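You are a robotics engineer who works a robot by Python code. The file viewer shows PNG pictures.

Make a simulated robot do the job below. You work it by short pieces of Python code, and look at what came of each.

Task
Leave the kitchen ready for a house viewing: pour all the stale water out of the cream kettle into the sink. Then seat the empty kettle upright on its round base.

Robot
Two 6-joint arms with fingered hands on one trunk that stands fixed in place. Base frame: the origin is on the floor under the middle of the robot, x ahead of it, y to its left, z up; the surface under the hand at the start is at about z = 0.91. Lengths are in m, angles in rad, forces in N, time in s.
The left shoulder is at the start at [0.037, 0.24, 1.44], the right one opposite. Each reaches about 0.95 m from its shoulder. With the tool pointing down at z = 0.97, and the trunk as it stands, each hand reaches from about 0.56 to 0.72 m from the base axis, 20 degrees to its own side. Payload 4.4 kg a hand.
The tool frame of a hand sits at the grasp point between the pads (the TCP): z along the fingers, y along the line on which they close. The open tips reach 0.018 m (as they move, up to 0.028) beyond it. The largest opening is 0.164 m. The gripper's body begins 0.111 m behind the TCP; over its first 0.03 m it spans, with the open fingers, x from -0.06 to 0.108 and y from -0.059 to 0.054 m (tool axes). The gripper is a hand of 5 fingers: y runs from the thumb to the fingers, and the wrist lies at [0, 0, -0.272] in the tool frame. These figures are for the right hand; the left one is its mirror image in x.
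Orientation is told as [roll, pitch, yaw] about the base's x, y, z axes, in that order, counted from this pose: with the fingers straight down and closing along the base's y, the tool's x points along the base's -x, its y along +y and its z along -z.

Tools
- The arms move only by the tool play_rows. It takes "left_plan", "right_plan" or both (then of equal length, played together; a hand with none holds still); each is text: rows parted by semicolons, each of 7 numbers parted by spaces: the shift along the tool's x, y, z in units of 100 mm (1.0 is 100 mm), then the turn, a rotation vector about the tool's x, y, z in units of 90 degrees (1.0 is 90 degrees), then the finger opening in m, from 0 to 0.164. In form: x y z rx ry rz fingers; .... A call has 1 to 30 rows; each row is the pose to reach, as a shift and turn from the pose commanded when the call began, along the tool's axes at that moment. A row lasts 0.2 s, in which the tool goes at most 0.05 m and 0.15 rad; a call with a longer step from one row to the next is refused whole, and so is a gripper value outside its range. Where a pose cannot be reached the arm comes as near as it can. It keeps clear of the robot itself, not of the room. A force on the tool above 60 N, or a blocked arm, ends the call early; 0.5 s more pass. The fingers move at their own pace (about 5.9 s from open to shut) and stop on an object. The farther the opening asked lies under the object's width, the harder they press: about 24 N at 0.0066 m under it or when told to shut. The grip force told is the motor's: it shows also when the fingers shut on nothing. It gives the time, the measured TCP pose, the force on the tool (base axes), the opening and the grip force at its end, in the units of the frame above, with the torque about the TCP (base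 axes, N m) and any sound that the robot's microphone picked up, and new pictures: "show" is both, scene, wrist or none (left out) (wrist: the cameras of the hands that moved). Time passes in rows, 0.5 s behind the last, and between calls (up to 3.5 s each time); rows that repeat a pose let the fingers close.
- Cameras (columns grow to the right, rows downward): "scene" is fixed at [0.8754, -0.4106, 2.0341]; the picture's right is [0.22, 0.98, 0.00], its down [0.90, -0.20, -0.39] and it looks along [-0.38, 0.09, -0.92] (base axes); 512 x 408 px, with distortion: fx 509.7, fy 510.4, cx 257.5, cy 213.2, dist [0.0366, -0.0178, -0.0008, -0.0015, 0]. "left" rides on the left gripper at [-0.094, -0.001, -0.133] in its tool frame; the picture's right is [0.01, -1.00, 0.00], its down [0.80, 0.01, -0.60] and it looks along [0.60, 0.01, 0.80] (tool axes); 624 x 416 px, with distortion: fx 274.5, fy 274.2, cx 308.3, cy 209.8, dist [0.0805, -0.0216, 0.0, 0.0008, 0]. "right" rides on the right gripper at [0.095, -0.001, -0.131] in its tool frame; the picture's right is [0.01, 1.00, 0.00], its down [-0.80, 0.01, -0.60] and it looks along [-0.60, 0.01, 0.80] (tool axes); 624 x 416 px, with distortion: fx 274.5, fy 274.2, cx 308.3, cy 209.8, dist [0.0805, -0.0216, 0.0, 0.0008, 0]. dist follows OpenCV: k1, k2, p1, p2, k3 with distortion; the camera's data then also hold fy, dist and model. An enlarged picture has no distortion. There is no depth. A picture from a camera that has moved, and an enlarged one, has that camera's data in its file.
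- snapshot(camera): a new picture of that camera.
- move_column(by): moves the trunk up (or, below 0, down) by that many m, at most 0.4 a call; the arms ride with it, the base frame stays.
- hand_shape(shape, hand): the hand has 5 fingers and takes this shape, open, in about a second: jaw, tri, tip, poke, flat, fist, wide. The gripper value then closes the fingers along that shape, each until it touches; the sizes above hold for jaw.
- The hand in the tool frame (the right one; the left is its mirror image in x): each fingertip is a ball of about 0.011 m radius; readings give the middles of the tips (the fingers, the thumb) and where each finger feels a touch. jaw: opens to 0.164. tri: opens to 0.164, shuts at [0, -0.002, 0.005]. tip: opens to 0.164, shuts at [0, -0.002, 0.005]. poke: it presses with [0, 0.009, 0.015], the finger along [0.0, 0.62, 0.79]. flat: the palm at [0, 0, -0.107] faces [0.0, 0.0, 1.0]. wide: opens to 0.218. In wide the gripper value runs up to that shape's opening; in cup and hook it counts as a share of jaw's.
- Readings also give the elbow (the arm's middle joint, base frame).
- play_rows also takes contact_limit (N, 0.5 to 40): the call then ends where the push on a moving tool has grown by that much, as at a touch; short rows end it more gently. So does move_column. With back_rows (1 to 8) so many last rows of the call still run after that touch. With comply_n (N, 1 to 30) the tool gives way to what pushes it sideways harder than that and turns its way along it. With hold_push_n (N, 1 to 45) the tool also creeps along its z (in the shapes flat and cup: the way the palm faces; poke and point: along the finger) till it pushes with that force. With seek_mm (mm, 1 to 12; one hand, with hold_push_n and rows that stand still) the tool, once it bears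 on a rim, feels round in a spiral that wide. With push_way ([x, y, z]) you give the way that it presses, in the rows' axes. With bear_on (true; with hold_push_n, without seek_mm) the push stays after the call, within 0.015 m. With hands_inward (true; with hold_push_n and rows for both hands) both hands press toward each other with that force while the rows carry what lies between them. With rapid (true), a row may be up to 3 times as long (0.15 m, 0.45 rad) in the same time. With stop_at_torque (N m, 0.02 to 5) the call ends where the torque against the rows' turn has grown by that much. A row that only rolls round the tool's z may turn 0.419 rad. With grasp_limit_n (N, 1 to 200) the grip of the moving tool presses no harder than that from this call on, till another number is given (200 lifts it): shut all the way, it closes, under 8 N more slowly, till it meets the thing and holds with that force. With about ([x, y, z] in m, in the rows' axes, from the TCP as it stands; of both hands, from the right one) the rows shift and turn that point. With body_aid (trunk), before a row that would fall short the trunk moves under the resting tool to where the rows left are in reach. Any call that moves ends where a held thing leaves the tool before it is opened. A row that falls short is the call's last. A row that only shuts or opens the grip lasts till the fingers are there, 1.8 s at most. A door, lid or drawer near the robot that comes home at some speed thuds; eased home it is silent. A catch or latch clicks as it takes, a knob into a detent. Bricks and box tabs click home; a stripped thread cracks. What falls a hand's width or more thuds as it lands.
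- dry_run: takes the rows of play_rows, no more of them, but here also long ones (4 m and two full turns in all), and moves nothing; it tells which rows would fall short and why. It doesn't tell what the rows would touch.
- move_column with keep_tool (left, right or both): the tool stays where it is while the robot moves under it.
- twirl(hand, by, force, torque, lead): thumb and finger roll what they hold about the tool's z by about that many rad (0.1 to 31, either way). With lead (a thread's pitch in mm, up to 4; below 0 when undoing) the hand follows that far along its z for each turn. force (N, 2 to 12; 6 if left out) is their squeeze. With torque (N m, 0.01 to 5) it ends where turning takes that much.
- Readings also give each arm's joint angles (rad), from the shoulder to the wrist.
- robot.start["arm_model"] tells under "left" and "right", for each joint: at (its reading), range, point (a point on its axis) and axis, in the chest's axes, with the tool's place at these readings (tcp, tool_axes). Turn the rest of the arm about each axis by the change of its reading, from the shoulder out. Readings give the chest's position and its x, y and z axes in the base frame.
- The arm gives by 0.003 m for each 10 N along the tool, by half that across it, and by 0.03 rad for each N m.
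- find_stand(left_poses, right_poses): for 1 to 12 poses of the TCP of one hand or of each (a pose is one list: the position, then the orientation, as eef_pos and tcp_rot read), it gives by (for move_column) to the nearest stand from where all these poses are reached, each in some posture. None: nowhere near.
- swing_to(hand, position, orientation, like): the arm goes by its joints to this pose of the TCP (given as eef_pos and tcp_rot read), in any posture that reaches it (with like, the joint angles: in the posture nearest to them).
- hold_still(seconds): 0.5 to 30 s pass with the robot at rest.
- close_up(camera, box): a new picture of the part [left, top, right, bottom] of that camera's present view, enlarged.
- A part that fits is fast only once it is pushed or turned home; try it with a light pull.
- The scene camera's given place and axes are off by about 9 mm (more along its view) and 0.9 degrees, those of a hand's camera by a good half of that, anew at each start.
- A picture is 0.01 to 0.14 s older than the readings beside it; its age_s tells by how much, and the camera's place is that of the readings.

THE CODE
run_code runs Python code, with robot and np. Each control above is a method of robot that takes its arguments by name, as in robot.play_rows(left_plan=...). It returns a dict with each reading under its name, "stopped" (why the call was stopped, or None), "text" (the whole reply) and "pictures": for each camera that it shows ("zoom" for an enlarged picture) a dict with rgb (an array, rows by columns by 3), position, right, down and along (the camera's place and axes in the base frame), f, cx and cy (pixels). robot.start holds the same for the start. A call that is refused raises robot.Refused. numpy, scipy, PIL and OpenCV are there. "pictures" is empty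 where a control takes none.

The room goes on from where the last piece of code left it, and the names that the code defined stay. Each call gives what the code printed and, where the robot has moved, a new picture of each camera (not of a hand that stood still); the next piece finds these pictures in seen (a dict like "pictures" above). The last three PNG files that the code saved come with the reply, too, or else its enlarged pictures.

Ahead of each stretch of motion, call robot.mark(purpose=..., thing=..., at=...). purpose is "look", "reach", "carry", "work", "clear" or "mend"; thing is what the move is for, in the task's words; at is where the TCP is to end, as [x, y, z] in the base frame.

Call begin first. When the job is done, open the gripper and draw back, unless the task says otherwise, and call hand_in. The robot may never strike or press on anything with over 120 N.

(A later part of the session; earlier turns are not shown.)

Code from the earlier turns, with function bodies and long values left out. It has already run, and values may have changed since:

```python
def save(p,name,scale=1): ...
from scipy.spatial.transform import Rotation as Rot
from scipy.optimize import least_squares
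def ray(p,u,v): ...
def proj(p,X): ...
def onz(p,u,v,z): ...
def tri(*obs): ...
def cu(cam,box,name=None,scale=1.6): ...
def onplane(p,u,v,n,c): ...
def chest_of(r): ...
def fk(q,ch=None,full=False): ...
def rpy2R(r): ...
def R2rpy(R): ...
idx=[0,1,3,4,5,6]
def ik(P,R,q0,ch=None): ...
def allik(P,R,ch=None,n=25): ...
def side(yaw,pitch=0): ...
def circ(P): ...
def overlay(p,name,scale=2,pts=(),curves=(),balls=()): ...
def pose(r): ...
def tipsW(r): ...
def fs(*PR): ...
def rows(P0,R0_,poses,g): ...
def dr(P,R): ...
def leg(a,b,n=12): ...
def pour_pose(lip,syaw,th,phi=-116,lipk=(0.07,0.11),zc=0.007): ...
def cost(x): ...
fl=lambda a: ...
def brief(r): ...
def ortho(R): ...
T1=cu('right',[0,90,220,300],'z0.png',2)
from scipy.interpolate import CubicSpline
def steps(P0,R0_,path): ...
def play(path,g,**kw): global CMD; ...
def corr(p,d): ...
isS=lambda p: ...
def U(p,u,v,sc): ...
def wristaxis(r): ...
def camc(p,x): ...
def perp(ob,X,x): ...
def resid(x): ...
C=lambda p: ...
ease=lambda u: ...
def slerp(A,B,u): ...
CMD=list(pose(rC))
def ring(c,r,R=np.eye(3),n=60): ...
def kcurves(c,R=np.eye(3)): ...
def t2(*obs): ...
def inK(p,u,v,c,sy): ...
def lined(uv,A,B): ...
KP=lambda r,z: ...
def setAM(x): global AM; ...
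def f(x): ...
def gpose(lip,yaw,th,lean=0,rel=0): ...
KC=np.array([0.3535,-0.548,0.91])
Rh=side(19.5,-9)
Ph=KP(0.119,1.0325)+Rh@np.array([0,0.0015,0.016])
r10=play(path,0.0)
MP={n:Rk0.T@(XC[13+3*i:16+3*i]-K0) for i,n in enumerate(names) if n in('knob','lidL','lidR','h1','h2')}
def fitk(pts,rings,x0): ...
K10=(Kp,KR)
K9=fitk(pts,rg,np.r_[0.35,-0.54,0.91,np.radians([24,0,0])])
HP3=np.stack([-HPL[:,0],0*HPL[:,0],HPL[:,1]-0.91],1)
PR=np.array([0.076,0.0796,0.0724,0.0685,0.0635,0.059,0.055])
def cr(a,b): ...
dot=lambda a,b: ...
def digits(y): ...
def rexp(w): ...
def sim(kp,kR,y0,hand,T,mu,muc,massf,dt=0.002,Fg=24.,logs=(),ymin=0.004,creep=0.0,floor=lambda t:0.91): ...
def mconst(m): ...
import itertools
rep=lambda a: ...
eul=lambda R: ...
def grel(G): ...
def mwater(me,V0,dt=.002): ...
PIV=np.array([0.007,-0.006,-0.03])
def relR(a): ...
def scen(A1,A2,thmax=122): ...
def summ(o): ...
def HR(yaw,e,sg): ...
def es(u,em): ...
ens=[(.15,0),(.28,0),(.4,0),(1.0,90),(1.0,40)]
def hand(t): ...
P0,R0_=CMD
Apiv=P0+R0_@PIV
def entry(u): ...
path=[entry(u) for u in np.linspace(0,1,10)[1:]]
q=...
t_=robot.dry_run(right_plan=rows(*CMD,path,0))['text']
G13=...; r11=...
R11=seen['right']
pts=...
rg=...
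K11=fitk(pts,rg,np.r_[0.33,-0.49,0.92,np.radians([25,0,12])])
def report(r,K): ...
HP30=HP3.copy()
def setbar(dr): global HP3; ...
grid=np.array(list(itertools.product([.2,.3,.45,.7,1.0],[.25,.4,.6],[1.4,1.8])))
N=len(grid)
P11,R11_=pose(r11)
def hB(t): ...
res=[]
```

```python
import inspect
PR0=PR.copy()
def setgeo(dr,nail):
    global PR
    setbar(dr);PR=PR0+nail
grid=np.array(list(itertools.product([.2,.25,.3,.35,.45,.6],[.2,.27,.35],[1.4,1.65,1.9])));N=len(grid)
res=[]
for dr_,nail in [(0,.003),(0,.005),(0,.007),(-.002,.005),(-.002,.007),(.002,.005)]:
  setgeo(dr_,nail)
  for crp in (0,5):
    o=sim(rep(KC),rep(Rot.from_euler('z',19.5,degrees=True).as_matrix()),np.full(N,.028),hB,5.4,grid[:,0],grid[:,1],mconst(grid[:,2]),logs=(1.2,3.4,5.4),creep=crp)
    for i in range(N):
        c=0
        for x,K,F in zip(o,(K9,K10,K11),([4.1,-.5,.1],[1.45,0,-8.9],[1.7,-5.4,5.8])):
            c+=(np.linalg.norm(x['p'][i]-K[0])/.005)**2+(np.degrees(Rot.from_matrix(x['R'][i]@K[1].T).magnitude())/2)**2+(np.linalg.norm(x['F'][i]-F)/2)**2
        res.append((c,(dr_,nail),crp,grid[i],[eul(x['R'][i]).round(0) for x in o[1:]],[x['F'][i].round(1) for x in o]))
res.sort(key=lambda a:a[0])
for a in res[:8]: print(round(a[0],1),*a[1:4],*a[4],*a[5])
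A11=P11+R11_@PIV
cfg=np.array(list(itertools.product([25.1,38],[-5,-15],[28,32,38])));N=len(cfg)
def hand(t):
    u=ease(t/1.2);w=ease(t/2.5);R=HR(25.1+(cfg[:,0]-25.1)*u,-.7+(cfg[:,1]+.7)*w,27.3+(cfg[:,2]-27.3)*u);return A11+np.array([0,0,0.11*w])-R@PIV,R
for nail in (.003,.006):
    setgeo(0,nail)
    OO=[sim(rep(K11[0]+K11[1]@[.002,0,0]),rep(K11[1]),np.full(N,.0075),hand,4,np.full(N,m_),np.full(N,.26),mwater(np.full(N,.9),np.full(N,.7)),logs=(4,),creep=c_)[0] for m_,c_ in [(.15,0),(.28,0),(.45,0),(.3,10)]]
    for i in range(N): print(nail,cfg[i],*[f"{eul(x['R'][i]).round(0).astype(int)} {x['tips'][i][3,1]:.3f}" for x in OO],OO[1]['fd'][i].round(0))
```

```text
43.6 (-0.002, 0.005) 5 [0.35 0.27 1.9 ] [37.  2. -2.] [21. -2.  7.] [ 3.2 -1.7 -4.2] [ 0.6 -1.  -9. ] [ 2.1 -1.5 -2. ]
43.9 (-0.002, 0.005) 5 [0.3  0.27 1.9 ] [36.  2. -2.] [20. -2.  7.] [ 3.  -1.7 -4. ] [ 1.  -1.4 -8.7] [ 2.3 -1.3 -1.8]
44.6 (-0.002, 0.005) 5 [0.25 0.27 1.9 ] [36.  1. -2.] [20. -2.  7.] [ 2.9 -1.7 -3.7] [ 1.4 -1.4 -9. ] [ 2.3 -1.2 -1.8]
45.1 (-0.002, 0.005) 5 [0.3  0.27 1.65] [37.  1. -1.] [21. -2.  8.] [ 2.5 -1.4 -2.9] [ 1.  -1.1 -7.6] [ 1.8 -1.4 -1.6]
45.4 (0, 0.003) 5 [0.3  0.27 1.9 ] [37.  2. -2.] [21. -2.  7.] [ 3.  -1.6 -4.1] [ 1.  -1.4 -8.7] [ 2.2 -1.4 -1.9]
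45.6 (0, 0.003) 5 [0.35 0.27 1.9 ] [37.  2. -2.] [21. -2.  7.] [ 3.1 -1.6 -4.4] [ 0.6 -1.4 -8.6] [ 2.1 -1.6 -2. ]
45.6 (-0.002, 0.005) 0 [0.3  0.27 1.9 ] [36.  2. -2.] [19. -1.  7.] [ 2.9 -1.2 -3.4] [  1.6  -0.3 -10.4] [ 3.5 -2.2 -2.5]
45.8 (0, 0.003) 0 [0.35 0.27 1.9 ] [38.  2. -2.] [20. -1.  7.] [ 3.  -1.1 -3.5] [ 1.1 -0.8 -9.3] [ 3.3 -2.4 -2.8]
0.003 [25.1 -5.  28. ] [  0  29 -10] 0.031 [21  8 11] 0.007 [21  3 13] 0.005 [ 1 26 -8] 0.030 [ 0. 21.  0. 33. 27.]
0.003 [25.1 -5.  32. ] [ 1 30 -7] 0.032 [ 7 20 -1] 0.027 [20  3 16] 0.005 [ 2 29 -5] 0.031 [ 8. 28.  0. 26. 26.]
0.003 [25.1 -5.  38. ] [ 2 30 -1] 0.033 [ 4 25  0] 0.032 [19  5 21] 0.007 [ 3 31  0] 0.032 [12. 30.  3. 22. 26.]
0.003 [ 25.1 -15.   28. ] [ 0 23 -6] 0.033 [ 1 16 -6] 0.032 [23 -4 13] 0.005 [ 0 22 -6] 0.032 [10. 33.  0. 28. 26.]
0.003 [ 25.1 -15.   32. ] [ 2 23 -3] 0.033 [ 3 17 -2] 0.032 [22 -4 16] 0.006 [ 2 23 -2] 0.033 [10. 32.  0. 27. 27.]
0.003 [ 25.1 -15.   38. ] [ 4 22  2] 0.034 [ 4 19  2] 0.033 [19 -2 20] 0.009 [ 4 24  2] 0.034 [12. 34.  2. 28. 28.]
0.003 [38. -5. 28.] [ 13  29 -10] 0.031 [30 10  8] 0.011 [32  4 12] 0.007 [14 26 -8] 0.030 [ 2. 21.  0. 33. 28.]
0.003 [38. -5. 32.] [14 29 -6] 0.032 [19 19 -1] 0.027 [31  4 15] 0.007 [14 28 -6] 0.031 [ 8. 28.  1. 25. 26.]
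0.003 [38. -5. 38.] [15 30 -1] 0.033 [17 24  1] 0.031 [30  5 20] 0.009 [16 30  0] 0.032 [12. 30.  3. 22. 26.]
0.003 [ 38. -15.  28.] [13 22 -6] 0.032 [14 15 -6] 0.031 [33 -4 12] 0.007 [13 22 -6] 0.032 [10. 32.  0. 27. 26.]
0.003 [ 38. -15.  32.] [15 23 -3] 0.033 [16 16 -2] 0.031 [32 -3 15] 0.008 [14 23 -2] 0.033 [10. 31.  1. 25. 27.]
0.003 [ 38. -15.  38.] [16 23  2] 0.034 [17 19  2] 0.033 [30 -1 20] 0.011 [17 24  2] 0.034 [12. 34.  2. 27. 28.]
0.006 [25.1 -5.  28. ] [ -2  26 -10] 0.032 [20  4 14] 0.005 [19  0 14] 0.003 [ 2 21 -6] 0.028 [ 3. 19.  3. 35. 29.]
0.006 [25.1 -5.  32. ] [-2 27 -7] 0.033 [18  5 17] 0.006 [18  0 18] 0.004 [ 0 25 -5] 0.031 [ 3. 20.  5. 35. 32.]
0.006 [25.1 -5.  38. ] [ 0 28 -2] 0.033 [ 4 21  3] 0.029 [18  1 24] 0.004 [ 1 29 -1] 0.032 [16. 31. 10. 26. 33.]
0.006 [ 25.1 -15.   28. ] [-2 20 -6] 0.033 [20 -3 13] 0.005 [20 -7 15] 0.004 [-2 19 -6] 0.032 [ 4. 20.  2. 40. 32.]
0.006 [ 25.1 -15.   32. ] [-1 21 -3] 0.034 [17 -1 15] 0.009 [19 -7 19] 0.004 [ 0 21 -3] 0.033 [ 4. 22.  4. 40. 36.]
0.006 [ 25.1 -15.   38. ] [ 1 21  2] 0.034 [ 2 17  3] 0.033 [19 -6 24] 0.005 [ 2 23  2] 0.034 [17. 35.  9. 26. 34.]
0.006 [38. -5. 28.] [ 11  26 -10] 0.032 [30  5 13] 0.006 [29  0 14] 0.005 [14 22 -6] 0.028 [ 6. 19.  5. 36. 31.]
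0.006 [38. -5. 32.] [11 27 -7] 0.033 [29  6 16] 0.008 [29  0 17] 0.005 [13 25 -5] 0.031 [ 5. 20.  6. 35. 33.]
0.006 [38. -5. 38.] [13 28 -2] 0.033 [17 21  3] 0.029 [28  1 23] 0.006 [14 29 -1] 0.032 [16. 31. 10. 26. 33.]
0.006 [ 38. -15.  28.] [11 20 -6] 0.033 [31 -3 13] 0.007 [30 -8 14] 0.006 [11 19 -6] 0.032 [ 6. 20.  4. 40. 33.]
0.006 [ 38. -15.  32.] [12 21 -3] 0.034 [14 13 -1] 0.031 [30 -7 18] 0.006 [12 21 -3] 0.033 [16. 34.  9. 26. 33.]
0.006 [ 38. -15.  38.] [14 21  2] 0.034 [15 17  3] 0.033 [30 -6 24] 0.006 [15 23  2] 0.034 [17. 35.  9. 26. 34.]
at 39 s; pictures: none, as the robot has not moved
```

```python
setgeo(0,.004)
P0,R0_=CMD;Ap=P0+R0_@PIV
def lift(u):
    R=HR(26+2*ease(u),-11*ease(u),31+2*ease(u))[0];return Ap+np.array([0.01,0.035,0.065])*ease(u)-R@PIV,R
path=[lift(u) for u in np.linspace(0,1,13)[1:]];path+=[path[-1]]*2
q=np.array(r11['right_joint angles'])
for P,R in path: q,e=ik(P,R,q)
print(q,steps(*CMD,path));t_=robot.dry_run(right_plan=rows(*CMD,path,0))['text'];print(t_)
if t_.startswith('every'):
    robot.mark(purpose='carry',thing='cream kettle',at=[0.62,-0.14,1.16])
    r12=play(path,0.0);brief(r12)
    G14=cu('scene',[80,60,250,250],'z1.png',2)
```

```text
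[-0.8317  1.0556  0.      1.5004  0.3297  1.2856  2.7431] (np.float64(0.010421857659317475), 0.02573890383795104)
every row is in reach
right fingertips at the last pose, as now bent (base frame): [[0.272, -0.539, 1.167], [0.268, -0.523, 1.143], [0.265, -0.508, 1.12], [0.262, -0.491, 1.097], [0.254, -0.505, 1.141]]
stopped None t 42.8
  right_eef_pos [0.2587, -0.5114, 1.1366]
  right_tcp_rot [-1.915, 0.964, 1.772]
  right_ft_force [-0.5, -0.1, -14.5]
  right_mean force [-0.1, -0.07, -13.58]
  right_wrist_torque [-0.85, 1.0, -0.02]
  right_finger_gap 0.0
  right_grip_force 24.1
  right_shape wide
  right_fingertips [[0.0427, 0.0072, 0.0047], [0.014, 0.0072, 0.0054], [-0.0146, 0.0076, 0.0049], [-0.0436, 0.007, 0.0048], [-0.0001, -0.0097, 0.0008]]
  right_touch [None, [0.017, -0.0008, 0.0052], [-0.0174, 0.0035, 0.0131], [-0.0362, 0.0069, 0.0175], [0.0036, -0.0146, -0.0235]]
  right_joint angles [-0.876, 1.072, 0.0, 1.557, 0.358, 1.272, 2.704]
  right_elbow [-0.1711, -0.532, 1.3341]
  chest position [0.007, -0.0049, 1.4309]
at 43 s; pictures: scene, right, z1.png
```

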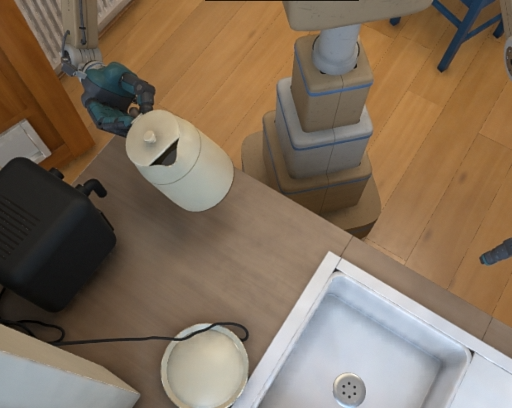

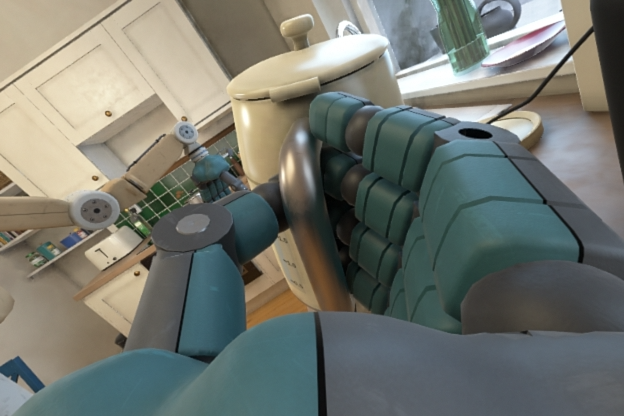

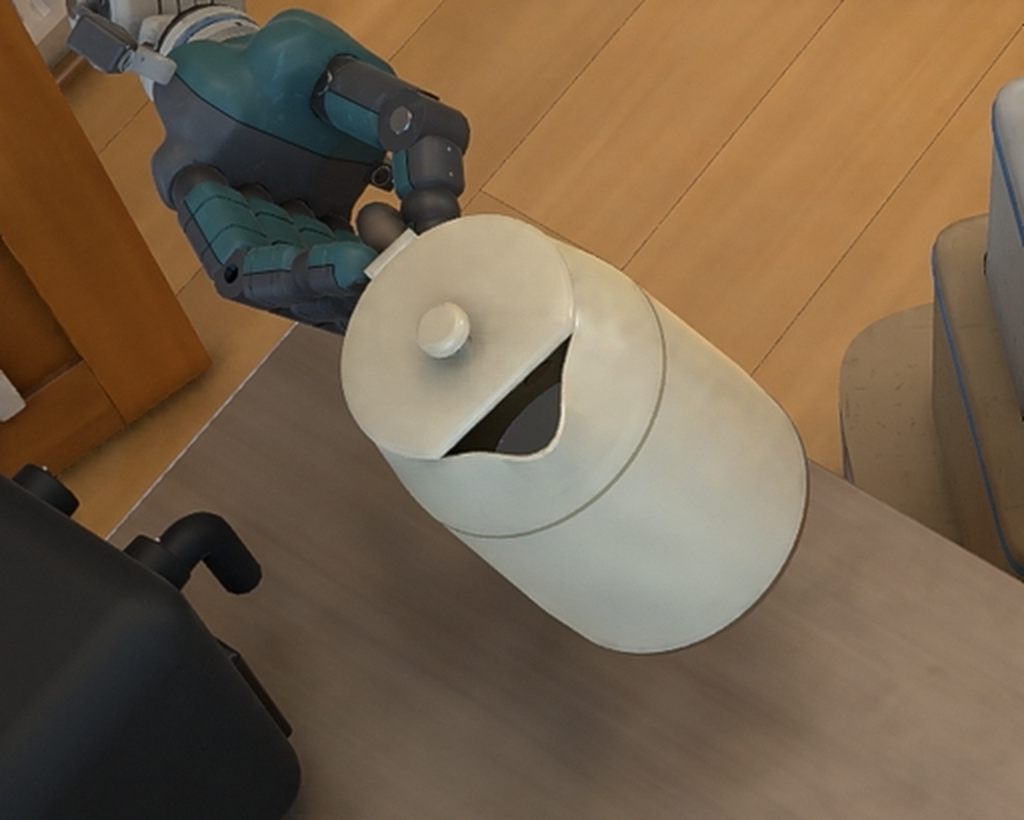

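```python
R12=seen['right']
pts=[('knob',U(G14,443,329,2)),('lidL',U(G14,440,458,2)),('lidR',U(G14,576,328,2)),('h1',U(G14,368,274,2)),('h2',U(G14,412,234,2)),('knob',U(R12,297,25,1)),('h2',U(R12,271,95,1)),('h1',U(R12,318,83,1))]
rg=[('seam',U(G14,u,v,2)) for u,v in [(450,528),(500,537),(560,522),(615,480),(650,420),(665,350),(648,297)]]+[('bot',U(G14,u,v,2)) for u,v in [(600,644),(660,652),(730,620),(780,565),(805,500),(800,440)]]+[('lid',U(G14,u,v,2)) for u,v in [(341,370),(358,422),(400,455),(500,214),(550,238),(572,285)]]
K12=fitk(pts,rg,np.r_[0.33,-0.44,1.0,np.radians([25,-10,15])])
report(r12,K12)
P,R=pose(r12);print(K12[0]+K12[1]@[-.006,0,.065]-P)
```

```text
kettle [ 0.3414 -0.4163  1.0058] yaw,pitch,roll [ 24.2 -10.7  18.8] rms 0.71
[-0.0818 -0.0193  1.1081] None
[-0.082  -0.0118  1.0804] [-0.0825 -0.0049  1.0853]
[-0.0833 -0.0048  1.0526] [-0.0754  0.0003  1.0509]
[-0.0843  0.0032  1.0248] [-0.0714  0.0022  1.0318]
[-0.0879  0.0078  1.0712] [-0.1124  0.0101  1.0764]
bar in tool [array([ 0.0047, -0.0049, -0.0307]), array([-0.0339,  0.0055, -0.0302]), array([-0.0725,  0.0159, -0.0297])] hand [ 27.9 -11.1  33.2] rel [ 3.6  0.8 15.1]
[ 0.0755  0.0689 -0.0715]
at 43 s; pictures: none, as the robot has not moved
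```

```python
P12,R12_=pose(r12);A12=P12+R12_@PIV
KEY=np.array([[-11,33],[0,31],[22,36],[42,50],[48,75],[48,100],[46,122],[43,142]])
ES=CubicSpline(np.arange(len(KEY)),KEY,bc_type='natural')
mus=np.array([.2,.3,.38,.45,.6,1.0]);N=len(mus)
def hand(t):
    e,sg=ES(np.clip((t-.5)/1.5,0,7)-np.clip((t-12)/.8,0,7));R=HR(27.9,e,sg)[0];return rep(A12+[0,0,.1*ease(t/3)]-R@PIV),rep(R)
LG=[.5+1.5*i for i in range(8)]+[12+.8*i for i in range(8)]+[19]
o=sim(rep(K12[0]+K12[1]@[.001,0,0]),rep(K12[1]),np.full(N,.0072),hand,19,mus,np.full(N,.26),mwater(np.full(N,.8),np.full(N,.6)),logs=LG)
TH,LE,FD,Y=summ(o)
for i in range(N): print(mus[i],'th',TH[:,i].round(0).astype(int),'lean',LE[:,i].round(0).astype(int))
RELS=[]
for k,t in enumerate(LG):
    P,R=hand(t);RELS.append([(R[0].T@(o[k]['p'][i]-P[0]),R[0].T@o[k]['R'][i]) for i in range(N)])
    if k<8:
        R0y=HR(0,*KEY[k])[0];print(KEY[k],*[(R0y@(RELS[k][i][0]+RELS[k][i][1]@MP['spout'])).round(3) for i in (0,2,3,5)],'low',min(np.concatenate(kcurves(R0y@p_,R0y@r_))[:,2].min() for p_,r_ in RELS[k]).round(3))
```

```text
0.2 th [ 20  31  51  68  81  93 107 122 122 106  92  79  65  44  24  16  17] lean [ -3  -9 -10  -2   9  17  21  22  22  21  16   8  -2  -5  -3   1   1]
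0.3 th [  5  15  36  58  74  89 105 120 120 103  87  72  57  36  17   9   9] lean [12  7  5  8 16 23 25 23 23 26 23 17  8  5  6  9  9]
0.38 th [ -1   9  31  53  70  87 103 117 117 101  83  66  50  28   9   0   0] lean [17 14 12 14 22 28 29 26 26 30 29 24 16 14 14 17 17]
0.45 th [ -4   6  28  50  68  85 102 117 117 100  83  65  49  27   8  -1  -1] lean [18 15 15 16 23 29 30 26 26 31 31 26 18 16 15 18 18]
0.6 th [ -7   3  25  47  66  84 102 117 117 100  82  64  48  26   6  -3  -3] lean [18 16 16 18 25 31 31 27 27 32 32 27 19 17 16 19 19]
1.0 th [ -9   1  22  45  65  84 102 117 117 100  81  63  46  24   4  -5  -5] lean [18 16 17 20 27 33 33 27 28 33 33 29 21 18 17 20 20]
[-11  33] [ 0.164 -0.081 -0.016] [ 0.173 -0.03   0.047] [ 0.169 -0.026  0.055] [ 0.161 -0.026  0.069] low -0.199
[ 0 31] [ 0.156 -0.084 -0.048] [ 0.177 -0.033  0.017] [ 0.175 -0.028  0.026] [ 0.169 -0.026  0.043] low -0.215
[22 36] [ 0.134 -0.072 -0.105] [ 0.168 -0.044 -0.048] [ 0.17  -0.041 -0.039] [ 0.171 -0.035 -0.02 ] low -0.228
[42 50] [ 0.096 -0.057 -0.147] [ 0.135 -0.053 -0.107] [ 0.139 -0.053 -0.099] [ 0.147 -0.05  -0.082] low -0.227
[48 75] [ 0.068 -0.04  -0.166] [ 0.102 -0.057 -0.138] [ 0.105 -0.06  -0.132] [ 0.113 -0.066 -0.119] low -0.205
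[ 48 100] [ 0.057 -0.019 -0.172] [ 0.084 -0.048 -0.151] [ 0.087 -0.053 -0.147] [ 0.093 -0.062 -0.138] low -0.171
[ 46 122] [ 0.059  0.005 -0.172] [ 0.079 -0.034 -0.157] [ 0.08  -0.039 -0.155] [ 0.084 -0.05  -0.148] low -0.159
[ 43 142] [ 0.071  0.028 -0.164] [ 0.081 -0.02  -0.158] [ 0.081 -0.026 -0.156] [ 0.081 -0.036 -0.153] low -0.156
at 43 s; pictures: none, as the robot has not moved
```

```python
print('tap nozzle ray',[onplane(C(T1),200,210,[1,0,0],x) for x in (0.95,1.0,1.05)])
def keypose(k,yaw,lip,clear=0.035):
    R=HR(yaw,*KEY[k])[0];L=np.array([R@(p_+r_@MP['spout']) for p_,r_ in RELS[k]]);low=min(np.concatenate(kcurves(R@p_,R@r_))[:,2].min() for p_,r_ in RELS[k])
    m=(L.min(0)+L.max(0))/2;return np.array([lip[0]-m[0],lip[1]-m[1],0.915+clear-low]),R
for k,yaws,lip in [(0,(5,15,25),(0.62,-0.30)),(1,(0,10,20),(0.76,-0.22)),(2,(10,20,30),(0.80,-0.18)),(3,(15,25,35),(0.80,-0.16)),(4,(25,35,45),(0.79,-0.155)),(5,(35,45,55),(0.785,-0.16)),(6,(45,55,65),(0.775,-0.165)),(7,(60,70,80),(0.755,-0.165))]:
    for yw in yaws:
        P,R=keypose(k,yw,lip);q,e=ik(P,R,[0.3,0.3,0,1.5,0.4,-0.8 if k>1 else (0.3 if k==0 else -0.2),2.2]);print(k,yw,P.round(3),q[idx].round(2),round(e,3))
```

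```text
tap nozzle ray [array([ 0.95  , -0.1986,  1.1661]), array([ 1.    , -0.1825,  1.1512]), array([ 1.05  , -0.1663,  1.1364])]
0 5 [ 0.45  -0.262  1.149] [-0.54  0.04  2.1  -0.76  0.29  3.  ] 0.004
0 15 [ 0.449 -0.292  1.149] [-0.51  0.38  2.05 -0.4   0.33  2.94] 0.0
0 25 [ 0.45  -0.322  1.149] [-0.46  0.64  1.92 -0.2   0.51  2.96] 0.0
1 0 [ 0.593 -0.165  1.165] [-0.16 -0.39  2.03  0.31 -0.34  1.44] 0.0
1 10 [ 0.585 -0.194  1.165] [-0.14 -0.04  2.06  0.57 -0.42  1.54] 0.0
1 20 [ 0.585 -0.225  1.165] [-0.11  0.29  2.    1.02 -0.39  1.43] 0.0
2 10 [ 0.641 -0.154  1.178] [ 0.2  -0.09  2.07  0.07 -1.08  2.06] 0.0
2 20 [ 0.638 -0.182  1.178] [ 0.21  0.23  2.04  0.46 -1.04  2.06] 0.0
2 30 [ 0.64  -0.21   1.178] [ 0.23  0.48  1.92  0.86 -0.94  1.91] 0.0
3 15 [ 0.669 -0.14   1.177] [ 0.52  0.07  1.88  0.17 -1.53  2.41] 0.0
3 25 [ 0.667 -0.163  1.177] [ 0.52  0.26  1.84  0.48 -1.49  2.33] 0.0
3 35 [ 0.67  -0.186  1.177] [ 0.54  0.42  1.74  0.77 -1.42  2.17] 0.0
4 25 [ 0.685 -0.145  1.155] [ 0.6   0.19  1.71  0.4  -1.54  2.73] 0.0
4 35 [ 0.685 -0.164  1.155] [ 0.61  0.32  1.64  0.64 -1.51  2.58] 0.0
4 45 [ 0.688 -0.182  1.155] [ 0.65  0.42  1.51  0.85 -1.5   2.38] 0.0
5 35 [ 0.7   -0.17   1.121] [ 0.59  0.3   1.55  0.63 -1.43  2.95] 0.0
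5 45 [ 0.703 -0.185  1.121] [ 0.64  0.39  1.42  0.84 -1.43  2.74] 0.0
5 55 [ 0.709 -0.199  1.121] [ 0.72  0.45  1.23  0.99 -1.45  2.5 ] 0.0
6 45 [ 0.708 -0.2    1.109] [ 0.63  0.43  1.33  0.93 -1.34  3.  ] 0.015
6 55 [ 0.715 -0.211  1.109] [ 0.7   0.47  1.19  1.04 -1.4   2.83] 0.0
6 65 [ 0.724 -0.222  1.109] [ 0.84  0.49  0.9   1.14 -1.46  2.54] 0.0
7 60 [ 0.713 -0.229  1.106] [ 0.72  0.51  1.08  1.18 -1.4   3.  ] 0.001
7 70 [ 0.725 -0.235  1.106] [ 0.9   0.52  0.72  1.23 -1.48  2.7 ] 0.0
7 80 [ 0.737 -0.241  1.106] [ 1.18  0.51  0.17  1.19 -1.5   2.31] 0.016
at 43 s; pictures: none, as the robot has not moved
```

```python
def ik5(P,e,sg,q5,q0_):
    def f(x):
        q=np.zeros(7);q[idx]=x;p,r=fk(q);a=eul(ortho(r)@side(0).T);return np.r_[p-P,.005*(a[1]-e),.005*(a[2]-sg),.1*(x[3]-q5)]
    s_=least_squares(f,np.array(q0_)[idx]);q=np.zeros(7);q[idx]=s_.x;return q
KQ={}
for k,yw,lip in [(2,14,(0.80,-0.175)),(3,22,(0.80,-0.16)),(4,32,(0.795,-0.16)),(5,44,(0.785,-0.16)),(6,56,(0.775,-0.165)),(7,67,(0.76,-0.165))]:
    KQ[k],e=ik(*keypose(k,yw,lip),[0.3,0.3,0,1.5,0.4,-0.8,2.2])
qn,_=ik(*CMD,r12['right_joint angles'])
qa=ik5(np.array([0.36,-0.40,1.15]),-11,33,0.28,qn);qb=ik5(np.array([0.475,-0.285,1.16]),-9,32,0.22,qa);KQ[1]=ik5(np.array([0.58,-0.205,1.17]),1,31,0.2,qb)
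spl=CubicSpline([0,1,2,3,4],[qn,qa,qb,KQ[1],KQ[2]],bc_type='natural')
def jpath(spl,ts): return [(fk(spl(t))[0],ortho(fk(spl(t))[1])) for t in ts]
us=np.linspace(0,1,29)[1:];ts=4*(0.75*ease(us)+0.25*us);path=jpath(spl,ts)
for (P,R),t in list(zip(path,ts))[::3]: print(P.round(3),eul(R@side(0).T).round(1),spl(t)[idx].round(2))
print(steps(*CMD,path));t_=robot.dry_run(right_plan=rows(*CMD,path,0))['text'];print(t_)
rest=[(fk(KQ[k])[0],ortho(fk(KQ[k])[1])) for k in range(3,8)]
t2_=robot.dry_run(right_plan=rows(*CMD,path[3:]+rest,0))['text'];print(t2_)
if t_.startswith('every') and t2_.startswith('every'):
    robot.mark(purpose='carry',thing='cream kettle',at=fl(path[-1][0]))
    r13=play(path,0.0);brief(r13)
    G15=cu('scene',[230,220,480,408],'z1.png',2)
```

```text
[ 0.266 -0.507  1.137] [ 28.9 -10.2  33.7] [-0.83  1.07  1.52  0.33  1.26  2.76]
[ 0.304 -0.476  1.147] [33.  -6.1 36.8] [-0.81  1.16  1.63  0.32  1.12  2.84]
[ 0.342 -0.427  1.152] [33.6 -4.3 37.7] [-0.77  1.15  1.78  0.3   0.92  2.84]
[ 0.372 -0.385  1.146] [ 10.9 -18.7  29.6] [-0.67  0.59  1.91  0.27  0.71  2.38]
[ 0.441 -0.314  1.146] [-36.3 -15.8  31.9] [-0.5  -0.5   1.96  0.23  0.5   1.47]
[ 0.534 -0.239  1.184] [-27.5  -5.4  32.9] [-0.34 -0.74  2.03  0.21  0.11  1.26]
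[ 0.579 -0.205  1.171] [-1.3  0.5 31. ] [-0.18 -0.27  2.1   0.2  -0.38  1.67]
[ 0.609 -0.194  1.163] [ 8.1 11.5 32.1] [-0.01 -0.04  2.1   0.2  -0.73  1.91]
[ 0.63  -0.174  1.17 ] [12.  18.5 34.5] [ 0.13  0.01  2.08  0.21 -0.96  2.01]
[ 0.639 -0.16   1.178] [14. 22. 36.] [ 0.21  0.02  2.06  0.21 -1.08  2.05]
(np.float64(0.04707841718702578), 0.31196282227266486)
right hand would fall short: row 12, 13, 14, 15, 16, 17, 18, 19, 20, 21, 22, 23, 24, 25, 26, 27, 28 (row 12: the arm would meet the robot's body; short by 0.008 m and 0.07 rad; another posture of the arm reaches the last pose; with body_aid the robot looks for a place from which the rows are in reach)
right fingertips at the last pose, as now bent (base frame): [[0.663, -0.188, 1.207], [0.651, -0.174, 1.185], [0.638, -0.159, 1.164], [0.626, -0.145, 1.142], [0.641, -0.153, 1.185]]
right hand would fall short: row 9, 10, 11, 12, 13, 14, 15, 16, 17, 18, 19, 20, 21, 22, 23, 24, 25, 26, 27, 28, 29, 30 (row 9: the arm would meet the robot's body; short by 0.008 m and 0.07 rad; another posture of the arm reaches the last pose; with body_aid the robot looks for a place from which the rows are in reach)
right fingertips at the last pose, as now bent (base frame): [[0.738, -0.264, 1.077], [0.727, -0.243, 1.094], [0.717, -0.222, 1.11], [0.707, -0.201, 1.127], [0.736, -0.234, 1.112]]
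at 43 s; pictures: scene
```

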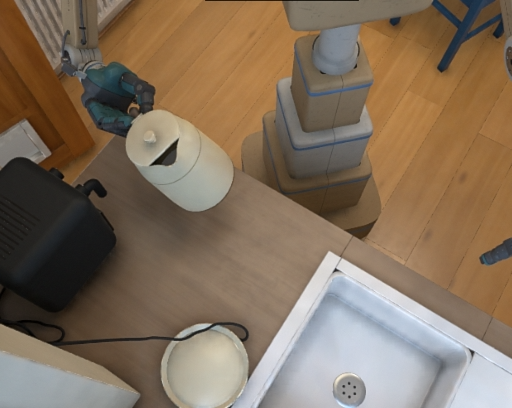

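```python
from scipy.sparse import lil_matrix
def smoothpath(qs,qe,Pd,Ed,wp=(30,30,100),wa=.6,wy=0.0,q2min=0.03):
    n=len(Pd);X0=np.array([(qs+(qe-qs)*(i+1)/(n+1))[idx] for i in range(n)])
    def f(x):
        X=x.reshape(n,6);A=np.vstack([qs[idx],X,qe[idx]]);D2=np.diff(A,2,axis=0)*15;r=[]
        for i in range(n):
            q=np.zeros(7);q[idx]=X[i];p,R=fk(q);a=eul(R@side(0).T)-Ed[i]
            r.append(np.r_[(p-Pd[i])*wp,a[0]*wy,a[1:]*wa,50*max(0,q2min-X[i,1]),50*max(0,X[i,5]-2.9),D2[i]])
        return np.concatenate(r)
    sp_=lil_matrix((n*14,n*6))
    for i in range(n): sp_[i*14:(i+1)*14,max(0,i-1)*6:min(n,i+2)*6]=1
    X=least_squares(f,X0.ravel(),jac_sparsity=sp_,max_nfev=60).x.reshape(n,6);Q=np.zeros((n+2,7));Q[:,idx]=np.vstack([qs[idx],X,qe[idx]])
    return CubicSpline(np.linspace(0,1,n+2),Q,bc_type='natural')
from scipy.interpolate import PchipInterpolator as PC
pp=PC([0,.3,.6,.85,1],[CMD[0],[0.38,-0.41,1.148],[0.50,-0.30,1.158],[0.59,-0.21,1.17],fk(KQ[2])[0]]);ee=PC([0,.3,.6,.8,1],[[28,-11,33],[15,-10,33],[8,-7,32],[10,3,32],[14,22,36]])
uu=np.linspace(0,1,16)[1:-1];spl=smoothpath(qn,KQ[2],pp(uu),ee(uu),wy=.02)
us=np.linspace(0,1,29)[1:];ts=(0.75*ease(us)+0.25*us);path=jpath(spl,ts)
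for (P,R),t in list(zip(path,ts))[::3]: print(P.round(3),eul(R@side(0).T).round(1),spl(t)[idx].round(2))
print(steps(*CMD,path));t_=robot.dry_run(right_plan=rows(*CMD,path,0))['text'];print(t_)
t2_=robot.dry_run(right_plan=rows(*CMD,path[3:]+rest,0))['text'];print(t2_)
```

```text
[ 0.263 -0.508  1.135] [ 27.3 -11.1  33. ] [-0.83  1.05  1.52  0.34  1.26  2.73]
[ 0.291 -0.487  1.137] [ 23.5 -11.1  32.9] [-0.83  1.02  1.64  0.39  1.11  2.65]
[ 0.332 -0.451  1.142] [ 17.9 -10.7  33. ] [-0.8   0.95  1.82  0.46  0.87  2.51]
[ 0.382 -0.407  1.148] [ 10.8 -10.1  33. ] [-0.72  0.77  1.99  0.5   0.56  2.32]
[ 0.438 -0.362  1.153] [ 4.1 -9.  32.5] [-0.57  0.5   2.09  0.49  0.25  2.11]
[ 0.501 -0.313  1.159] [ 0.9 -6.7 32. ] [-0.4   0.23  2.12  0.43 -0.03  1.94]
[ 0.558 -0.257  1.165] [ 3.9 -0.5 32. ] [-0.23  0.08  2.12  0.36 -0.33  1.88]
[ 0.602 -0.208  1.171] [ 9.2  8.1 32.6] [-0.04  0.04  2.11  0.29 -0.65  1.92]
[ 0.629 -0.175  1.175] [12.6 16.7 34.6] [ 0.11  0.03  2.08  0.24 -0.92  2.  ]
[ 0.639 -0.16   1.178] [14. 22. 36.] [ 0.21  0.02  2.06  0.21 -1.08  2.05]
(np.float64(0.02740651316612474), 0.05984217701144275)
right hand would fall short: row 16 (row 16: the arm can't take that pose from this posture; short by 0.021 m and 0.017 rad; another posture of the arm reaches the last pose; with body_aid the robot looks for a place from which the rows are in reach)
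right fingertips at the last pose, as now bent (base frame): [[0.663, -0.188, 1.207], [0.651, -0.174, 1.185], [0.638, -0.159, 1.164], [0.626, -0.145, 1.142], [0.641, -0.153, 1.185]]
every row is in reach
right fingertips at the last pose, as now bent (base frame): [[0.738, -0.264, 1.077], [0.727, -0.243, 1.094], [0.717, -0.222, 1.11], [0.707, -0.201, 1.127], [0.736, -0.234, 1.112]]
at 43 s; pictures: scene
```

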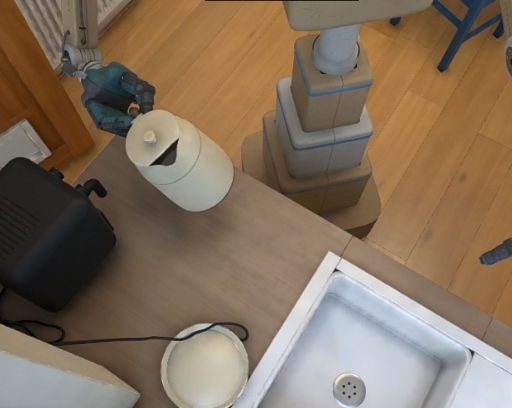

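```python
okp=None
for n in (24,25,23,26,22):
    us=np.linspace(0,1,n+1)[1:];ts=(0.8*ease(us)+0.2*us);path=jpath(spl,ts);q6=spl(ts)[:,5]
    t_=robot.dry_run(right_plan=rows(*CMD,path+rest[:30-n],0))['text'];print(n,np.sort(np.abs(q6))[:2],t_[:60])
    if t_.startswith('every') and np.abs(q6).min()>0.025: okp=path;break
if okp:
    robot.mark(purpose='carry',thing='cream kettle',at=fl(okp[-1][0]))
    r13=play(okp,0.0);brief(r13)
    G15=cu('scene',[230,220,480,408],'z1.png',2)
```

```text
24 [0.0439 0.0631] every row is in reach
right fingertips at the last pose, as 
stopped None t 49.3
  right_eef_pos [0.6395, -0.1623, 1.1796]
  right_tcp_rot [-0.974, 0.847, 2.281]
  right_ft_force [-0.4, 0.1, -13.1]
  right_wrist_torque [-0.42, 0.51, 0.04]
  right_finger_gap 0.0
  right_grip_force 24.3
  right_shape wide
  right_fingertips [[0.0427, 0.0072, 0.0047], [0.014, 0.0072, 0.0054], [-0.0146, 0.0076, 0.0049], [-0.0436, 0.007, 0.0048], [-0.0001, -0.0105, 0.0026]]
  right_touch [None, [0.0183, -0.0011, 0.0053], [-0.0177, 0.0048, 0.0152], [-0.0358, 0.0067, 0.0197], [0.0036, -0.0141, -0.0228]]
  right_joint angles [0.197, -0.003, 0.0, 2.108, 0.187, -1.108, 2.049]
  right_elbow [0.1196, -0.2378, 1.0916]
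  chest position [0.0118, 0.0011, 1.4324]
at 49 s; pictures: scene, right, z1.png
```

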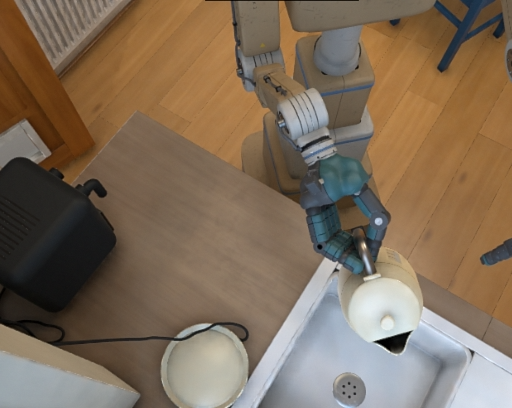

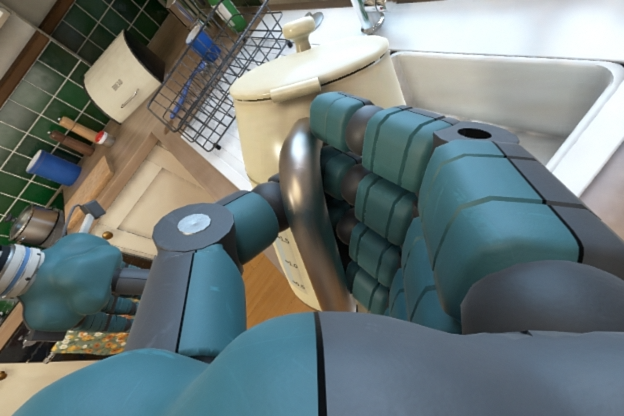

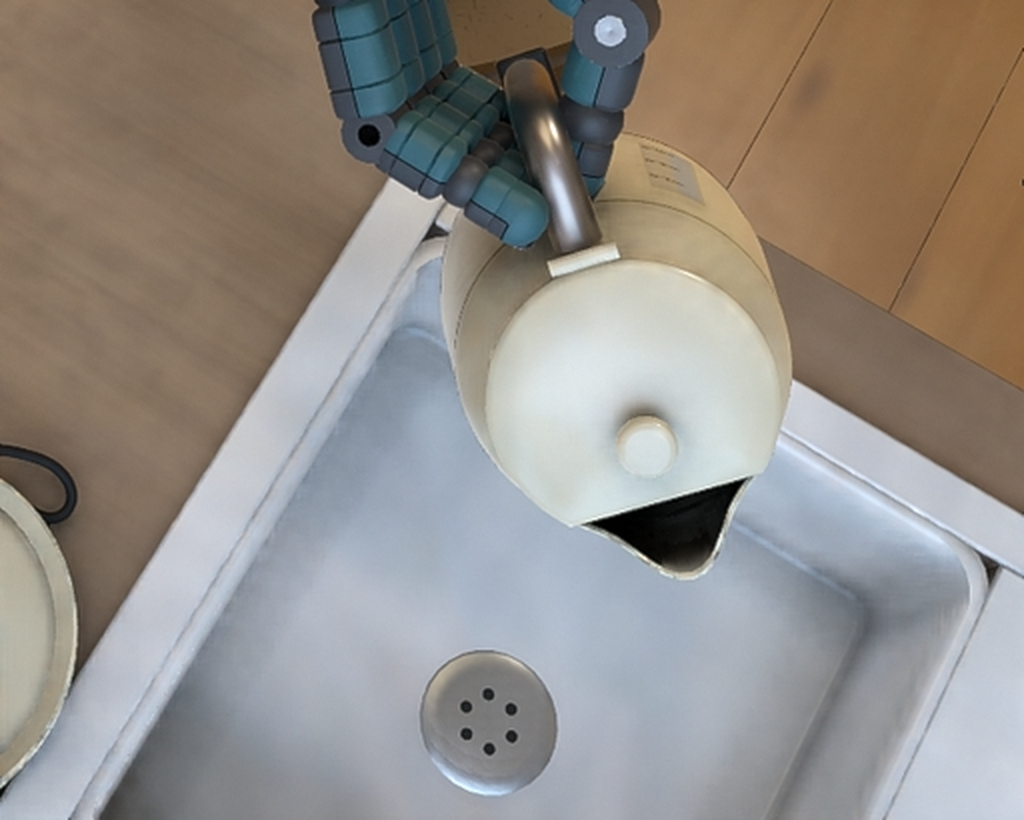

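```python
PSP=CubicSpline(range(2,8),[KQ[k] for k in range(2,8)],bc_type='natural')
us=np.linspace(0,1,25)[1:];ts=2+2.5*(1-(1-us)**1.5)*np.minimum(1,0.4+us*4);path=jpath(PSP,ts);path+=[path[-1]]*2
print(steps(*CMD,path));t_=robot.dry_run(right_plan=rows(*CMD,path,0))['text'];print(t_)
if t_.startswith('every'):
    robot.mark(purpose='work',thing='stale water from the cream kettle into the sink',at=fl(fk(KQ[7])[0]))
    r14=play(path,0.0);brief(r14)
    G16=cu('scene',[230,220,480,408],'z1.png',2)
```

```text
(np.float64(0.006510606268699608), 0.07998320922921276)
every row is in reach
right fingertips at the last pose, as now bent (base frame): [[0.725, -0.208, 1.132], [0.706, -0.185, 1.131], [0.688, -0.164, 1.131], [0.67, -0.141, 1.13], [0.705, -0.167, 1.145]]
stopped None t 54.6
  right_eef_pos [0.6979, -0.1731, 1.141]
  right_tcp_rot [-0.732, 0.019, 2.259]
  right_ft_force [-0.6, -0.4, -13.7]
  right_mean force [0.11, -0.08, -13.43]
  right_wrist_torque [-0.99, -0.31, 0.0]
  right_finger_gap 0.0
  right_grip_force 24.2
  right_shape wide
  right_fingertips [[0.0427, 0.0065, 0.0052], [0.0143, 0.007, 0.0061], [-0.0143, 0.0069, 0.0058], [-0.0423, 0.007, 0.0062], [-0.0001, -0.0105, 0.0026]]
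  right_touch [[0.0348, 0.0008, 0.0074], [0.0191, 0.0011, 0.0062], [-0.0145, 0.0071, 0.0191], [-0.0451, 0.017, -0.0221], [0.0038, -0.0135, -0.0236]]
  right_joint angles [0.621, 0.342, 0.0, 1.599, 0.703, -1.496, 2.749]
  right_elbow [0.261, -0.3337, 1.1818]
  chest position [0.0133, -0.0014, 1.4323]
at 55 s; pictures: scene, right, z1.png
```

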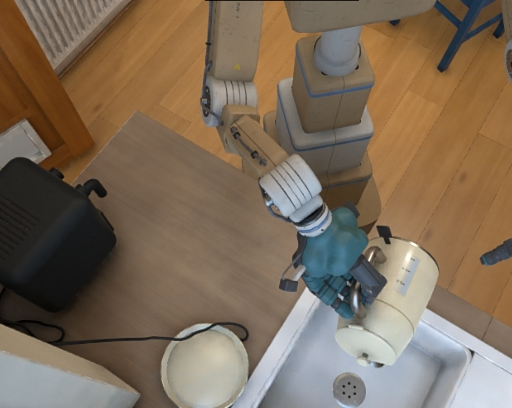

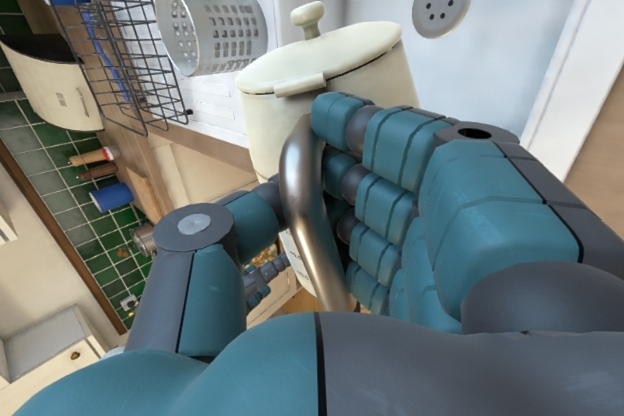

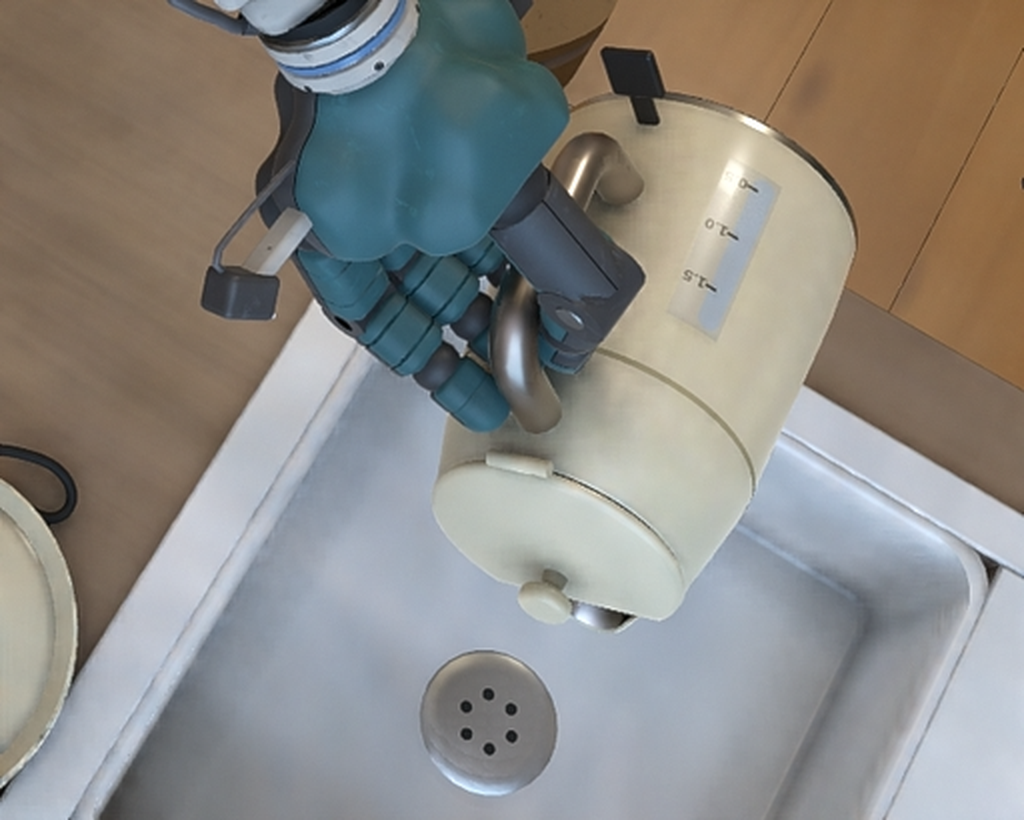

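```python
R14=seen['right'];P,R=pose(r14);Kg=(P+R@R12_.T@(K12[0]-P12),R@R12_.T@K12[1])
pts=[('knob',U(G16,546,601,2)),('lidR',U(G16,668,617,2)),('h1',U(G16,488,457,2)),('h2',U(G16,551,470,2)),('knob',U(R14,307,14,1)),('h2',U(R14,275,91,1)),('h1',U(R14,324,79,1))]
rg=[('seam',U(G16,u,v,2)) for u,v in [(605,352),(660,375),(715,415),(748,465)]]+[('bot',U(G16,u,v,2)) for u,v in [(680,101),(750,127),(815,175),(853,235)]]
K14=fitk(pts,rg,np.r_[Kg[0],np.radians(eul(Kg[1]))]);report(r14,K14);print('lip',K14[0]+K14[1]@MP['spout'],'up in kettle',K14[1][2])
us=np.linspace(0,1,23)[1:];ts=4.5+1.5*us;path=jpath(PSP,ts);path+=[path[-1]]*3
print(steps(*CMD,path));t_=robot.dry_run(right_plan=rows(*CMD,path,0))['text'];print(t_)
if t_.startswith('every'):
    r15=play(path,0.0,show='both');brief(r15);save(r15['pictures']['scene'],'z0.png',2)
    G17=cu('scene',[230,220,480,408],'z1.png',2)
```

```text
kettle [ 0.6267 -0.0494  1.0271] yaw,pitch,roll [28.5 55.1 65. ] rms 0.85
[-0.0814 -0.0153  1.1071] [-0.0807 -0.0074  1.1009]
[-0.0831 -0.0081  1.0796] [-0.0833 -0.0037  1.0858]
[-0.0861 -0.0005  1.0522] [-0.0729  0.0014  1.0512]
[-0.0883  0.0069  1.0253] [-0.1151 -0.0062  1.0214]
[-0.0902  0.0119  1.0708] [-0.1161  0.0097  1.0768]
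bar in tool [array([ 0.0044, -0.0041, -0.0279]), array([-0.034 ,  0.0069, -0.0257]), array([-0.0724,  0.0179, -0.0236])] hand [38.2 48.  88.4] rel [ 8.7  3.1 16. ]
lip [ 0.8175 -0.1572  1.0119] up in kettle [-0.8199  0.5189  0.242 ]
(np.float64(0.0029205370444055833), 0.02109352737454618)
every row is in reach
right fingertips at the last pose, as now bent (base frame): [[0.735, -0.245, 1.087], [0.721, -0.222, 1.098], [0.707, -0.2, 1.108], [0.693, -0.177, 1.119], [0.726, -0.21, 1.116]]
stopped None t 61.0
  right_eef_pos [0.7164, -0.2145, 1.111]
  right_tcp_rot [-0.694, -0.376, 2.122]
  right_ft_force [0.0, -0.4, -10.4]
  right_mean force [0.26, 0.07, -10.74]
  right_wrist_torque [-1.0, -0.29, 0.0]
  right_finger_gap 0.0
  right_grip_force 24.0
  right_shape wide
  right_fingertips [[0.0427, 0.0065, 0.0052], [0.0143, 0.007, 0.0061], [-0.0143, 0.0069, 0.0058], [-0.0423, 0.007, 0.0062], [-0.0001, -0.0105, 0.0026]]
  right_touch [[0.0359, 0.0009, 0.0068], [0.0197, 0.0005, 0.0066], [-0.0119, 0.0071, 0.0177], [-0.0451, 0.0168, -0.0219], [0.0041, -0.0149, -0.0228]]
  right_joint angles [0.705, 0.475, 0.0, 1.227, 1.058, -1.421, 2.847]
  right_elbow [0.2864, -0.372, 1.2234]
  chest position [0.014, -0.0019, 1.4323]
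at 62 s; pictures: scene, right, z0.png, z1.png
```

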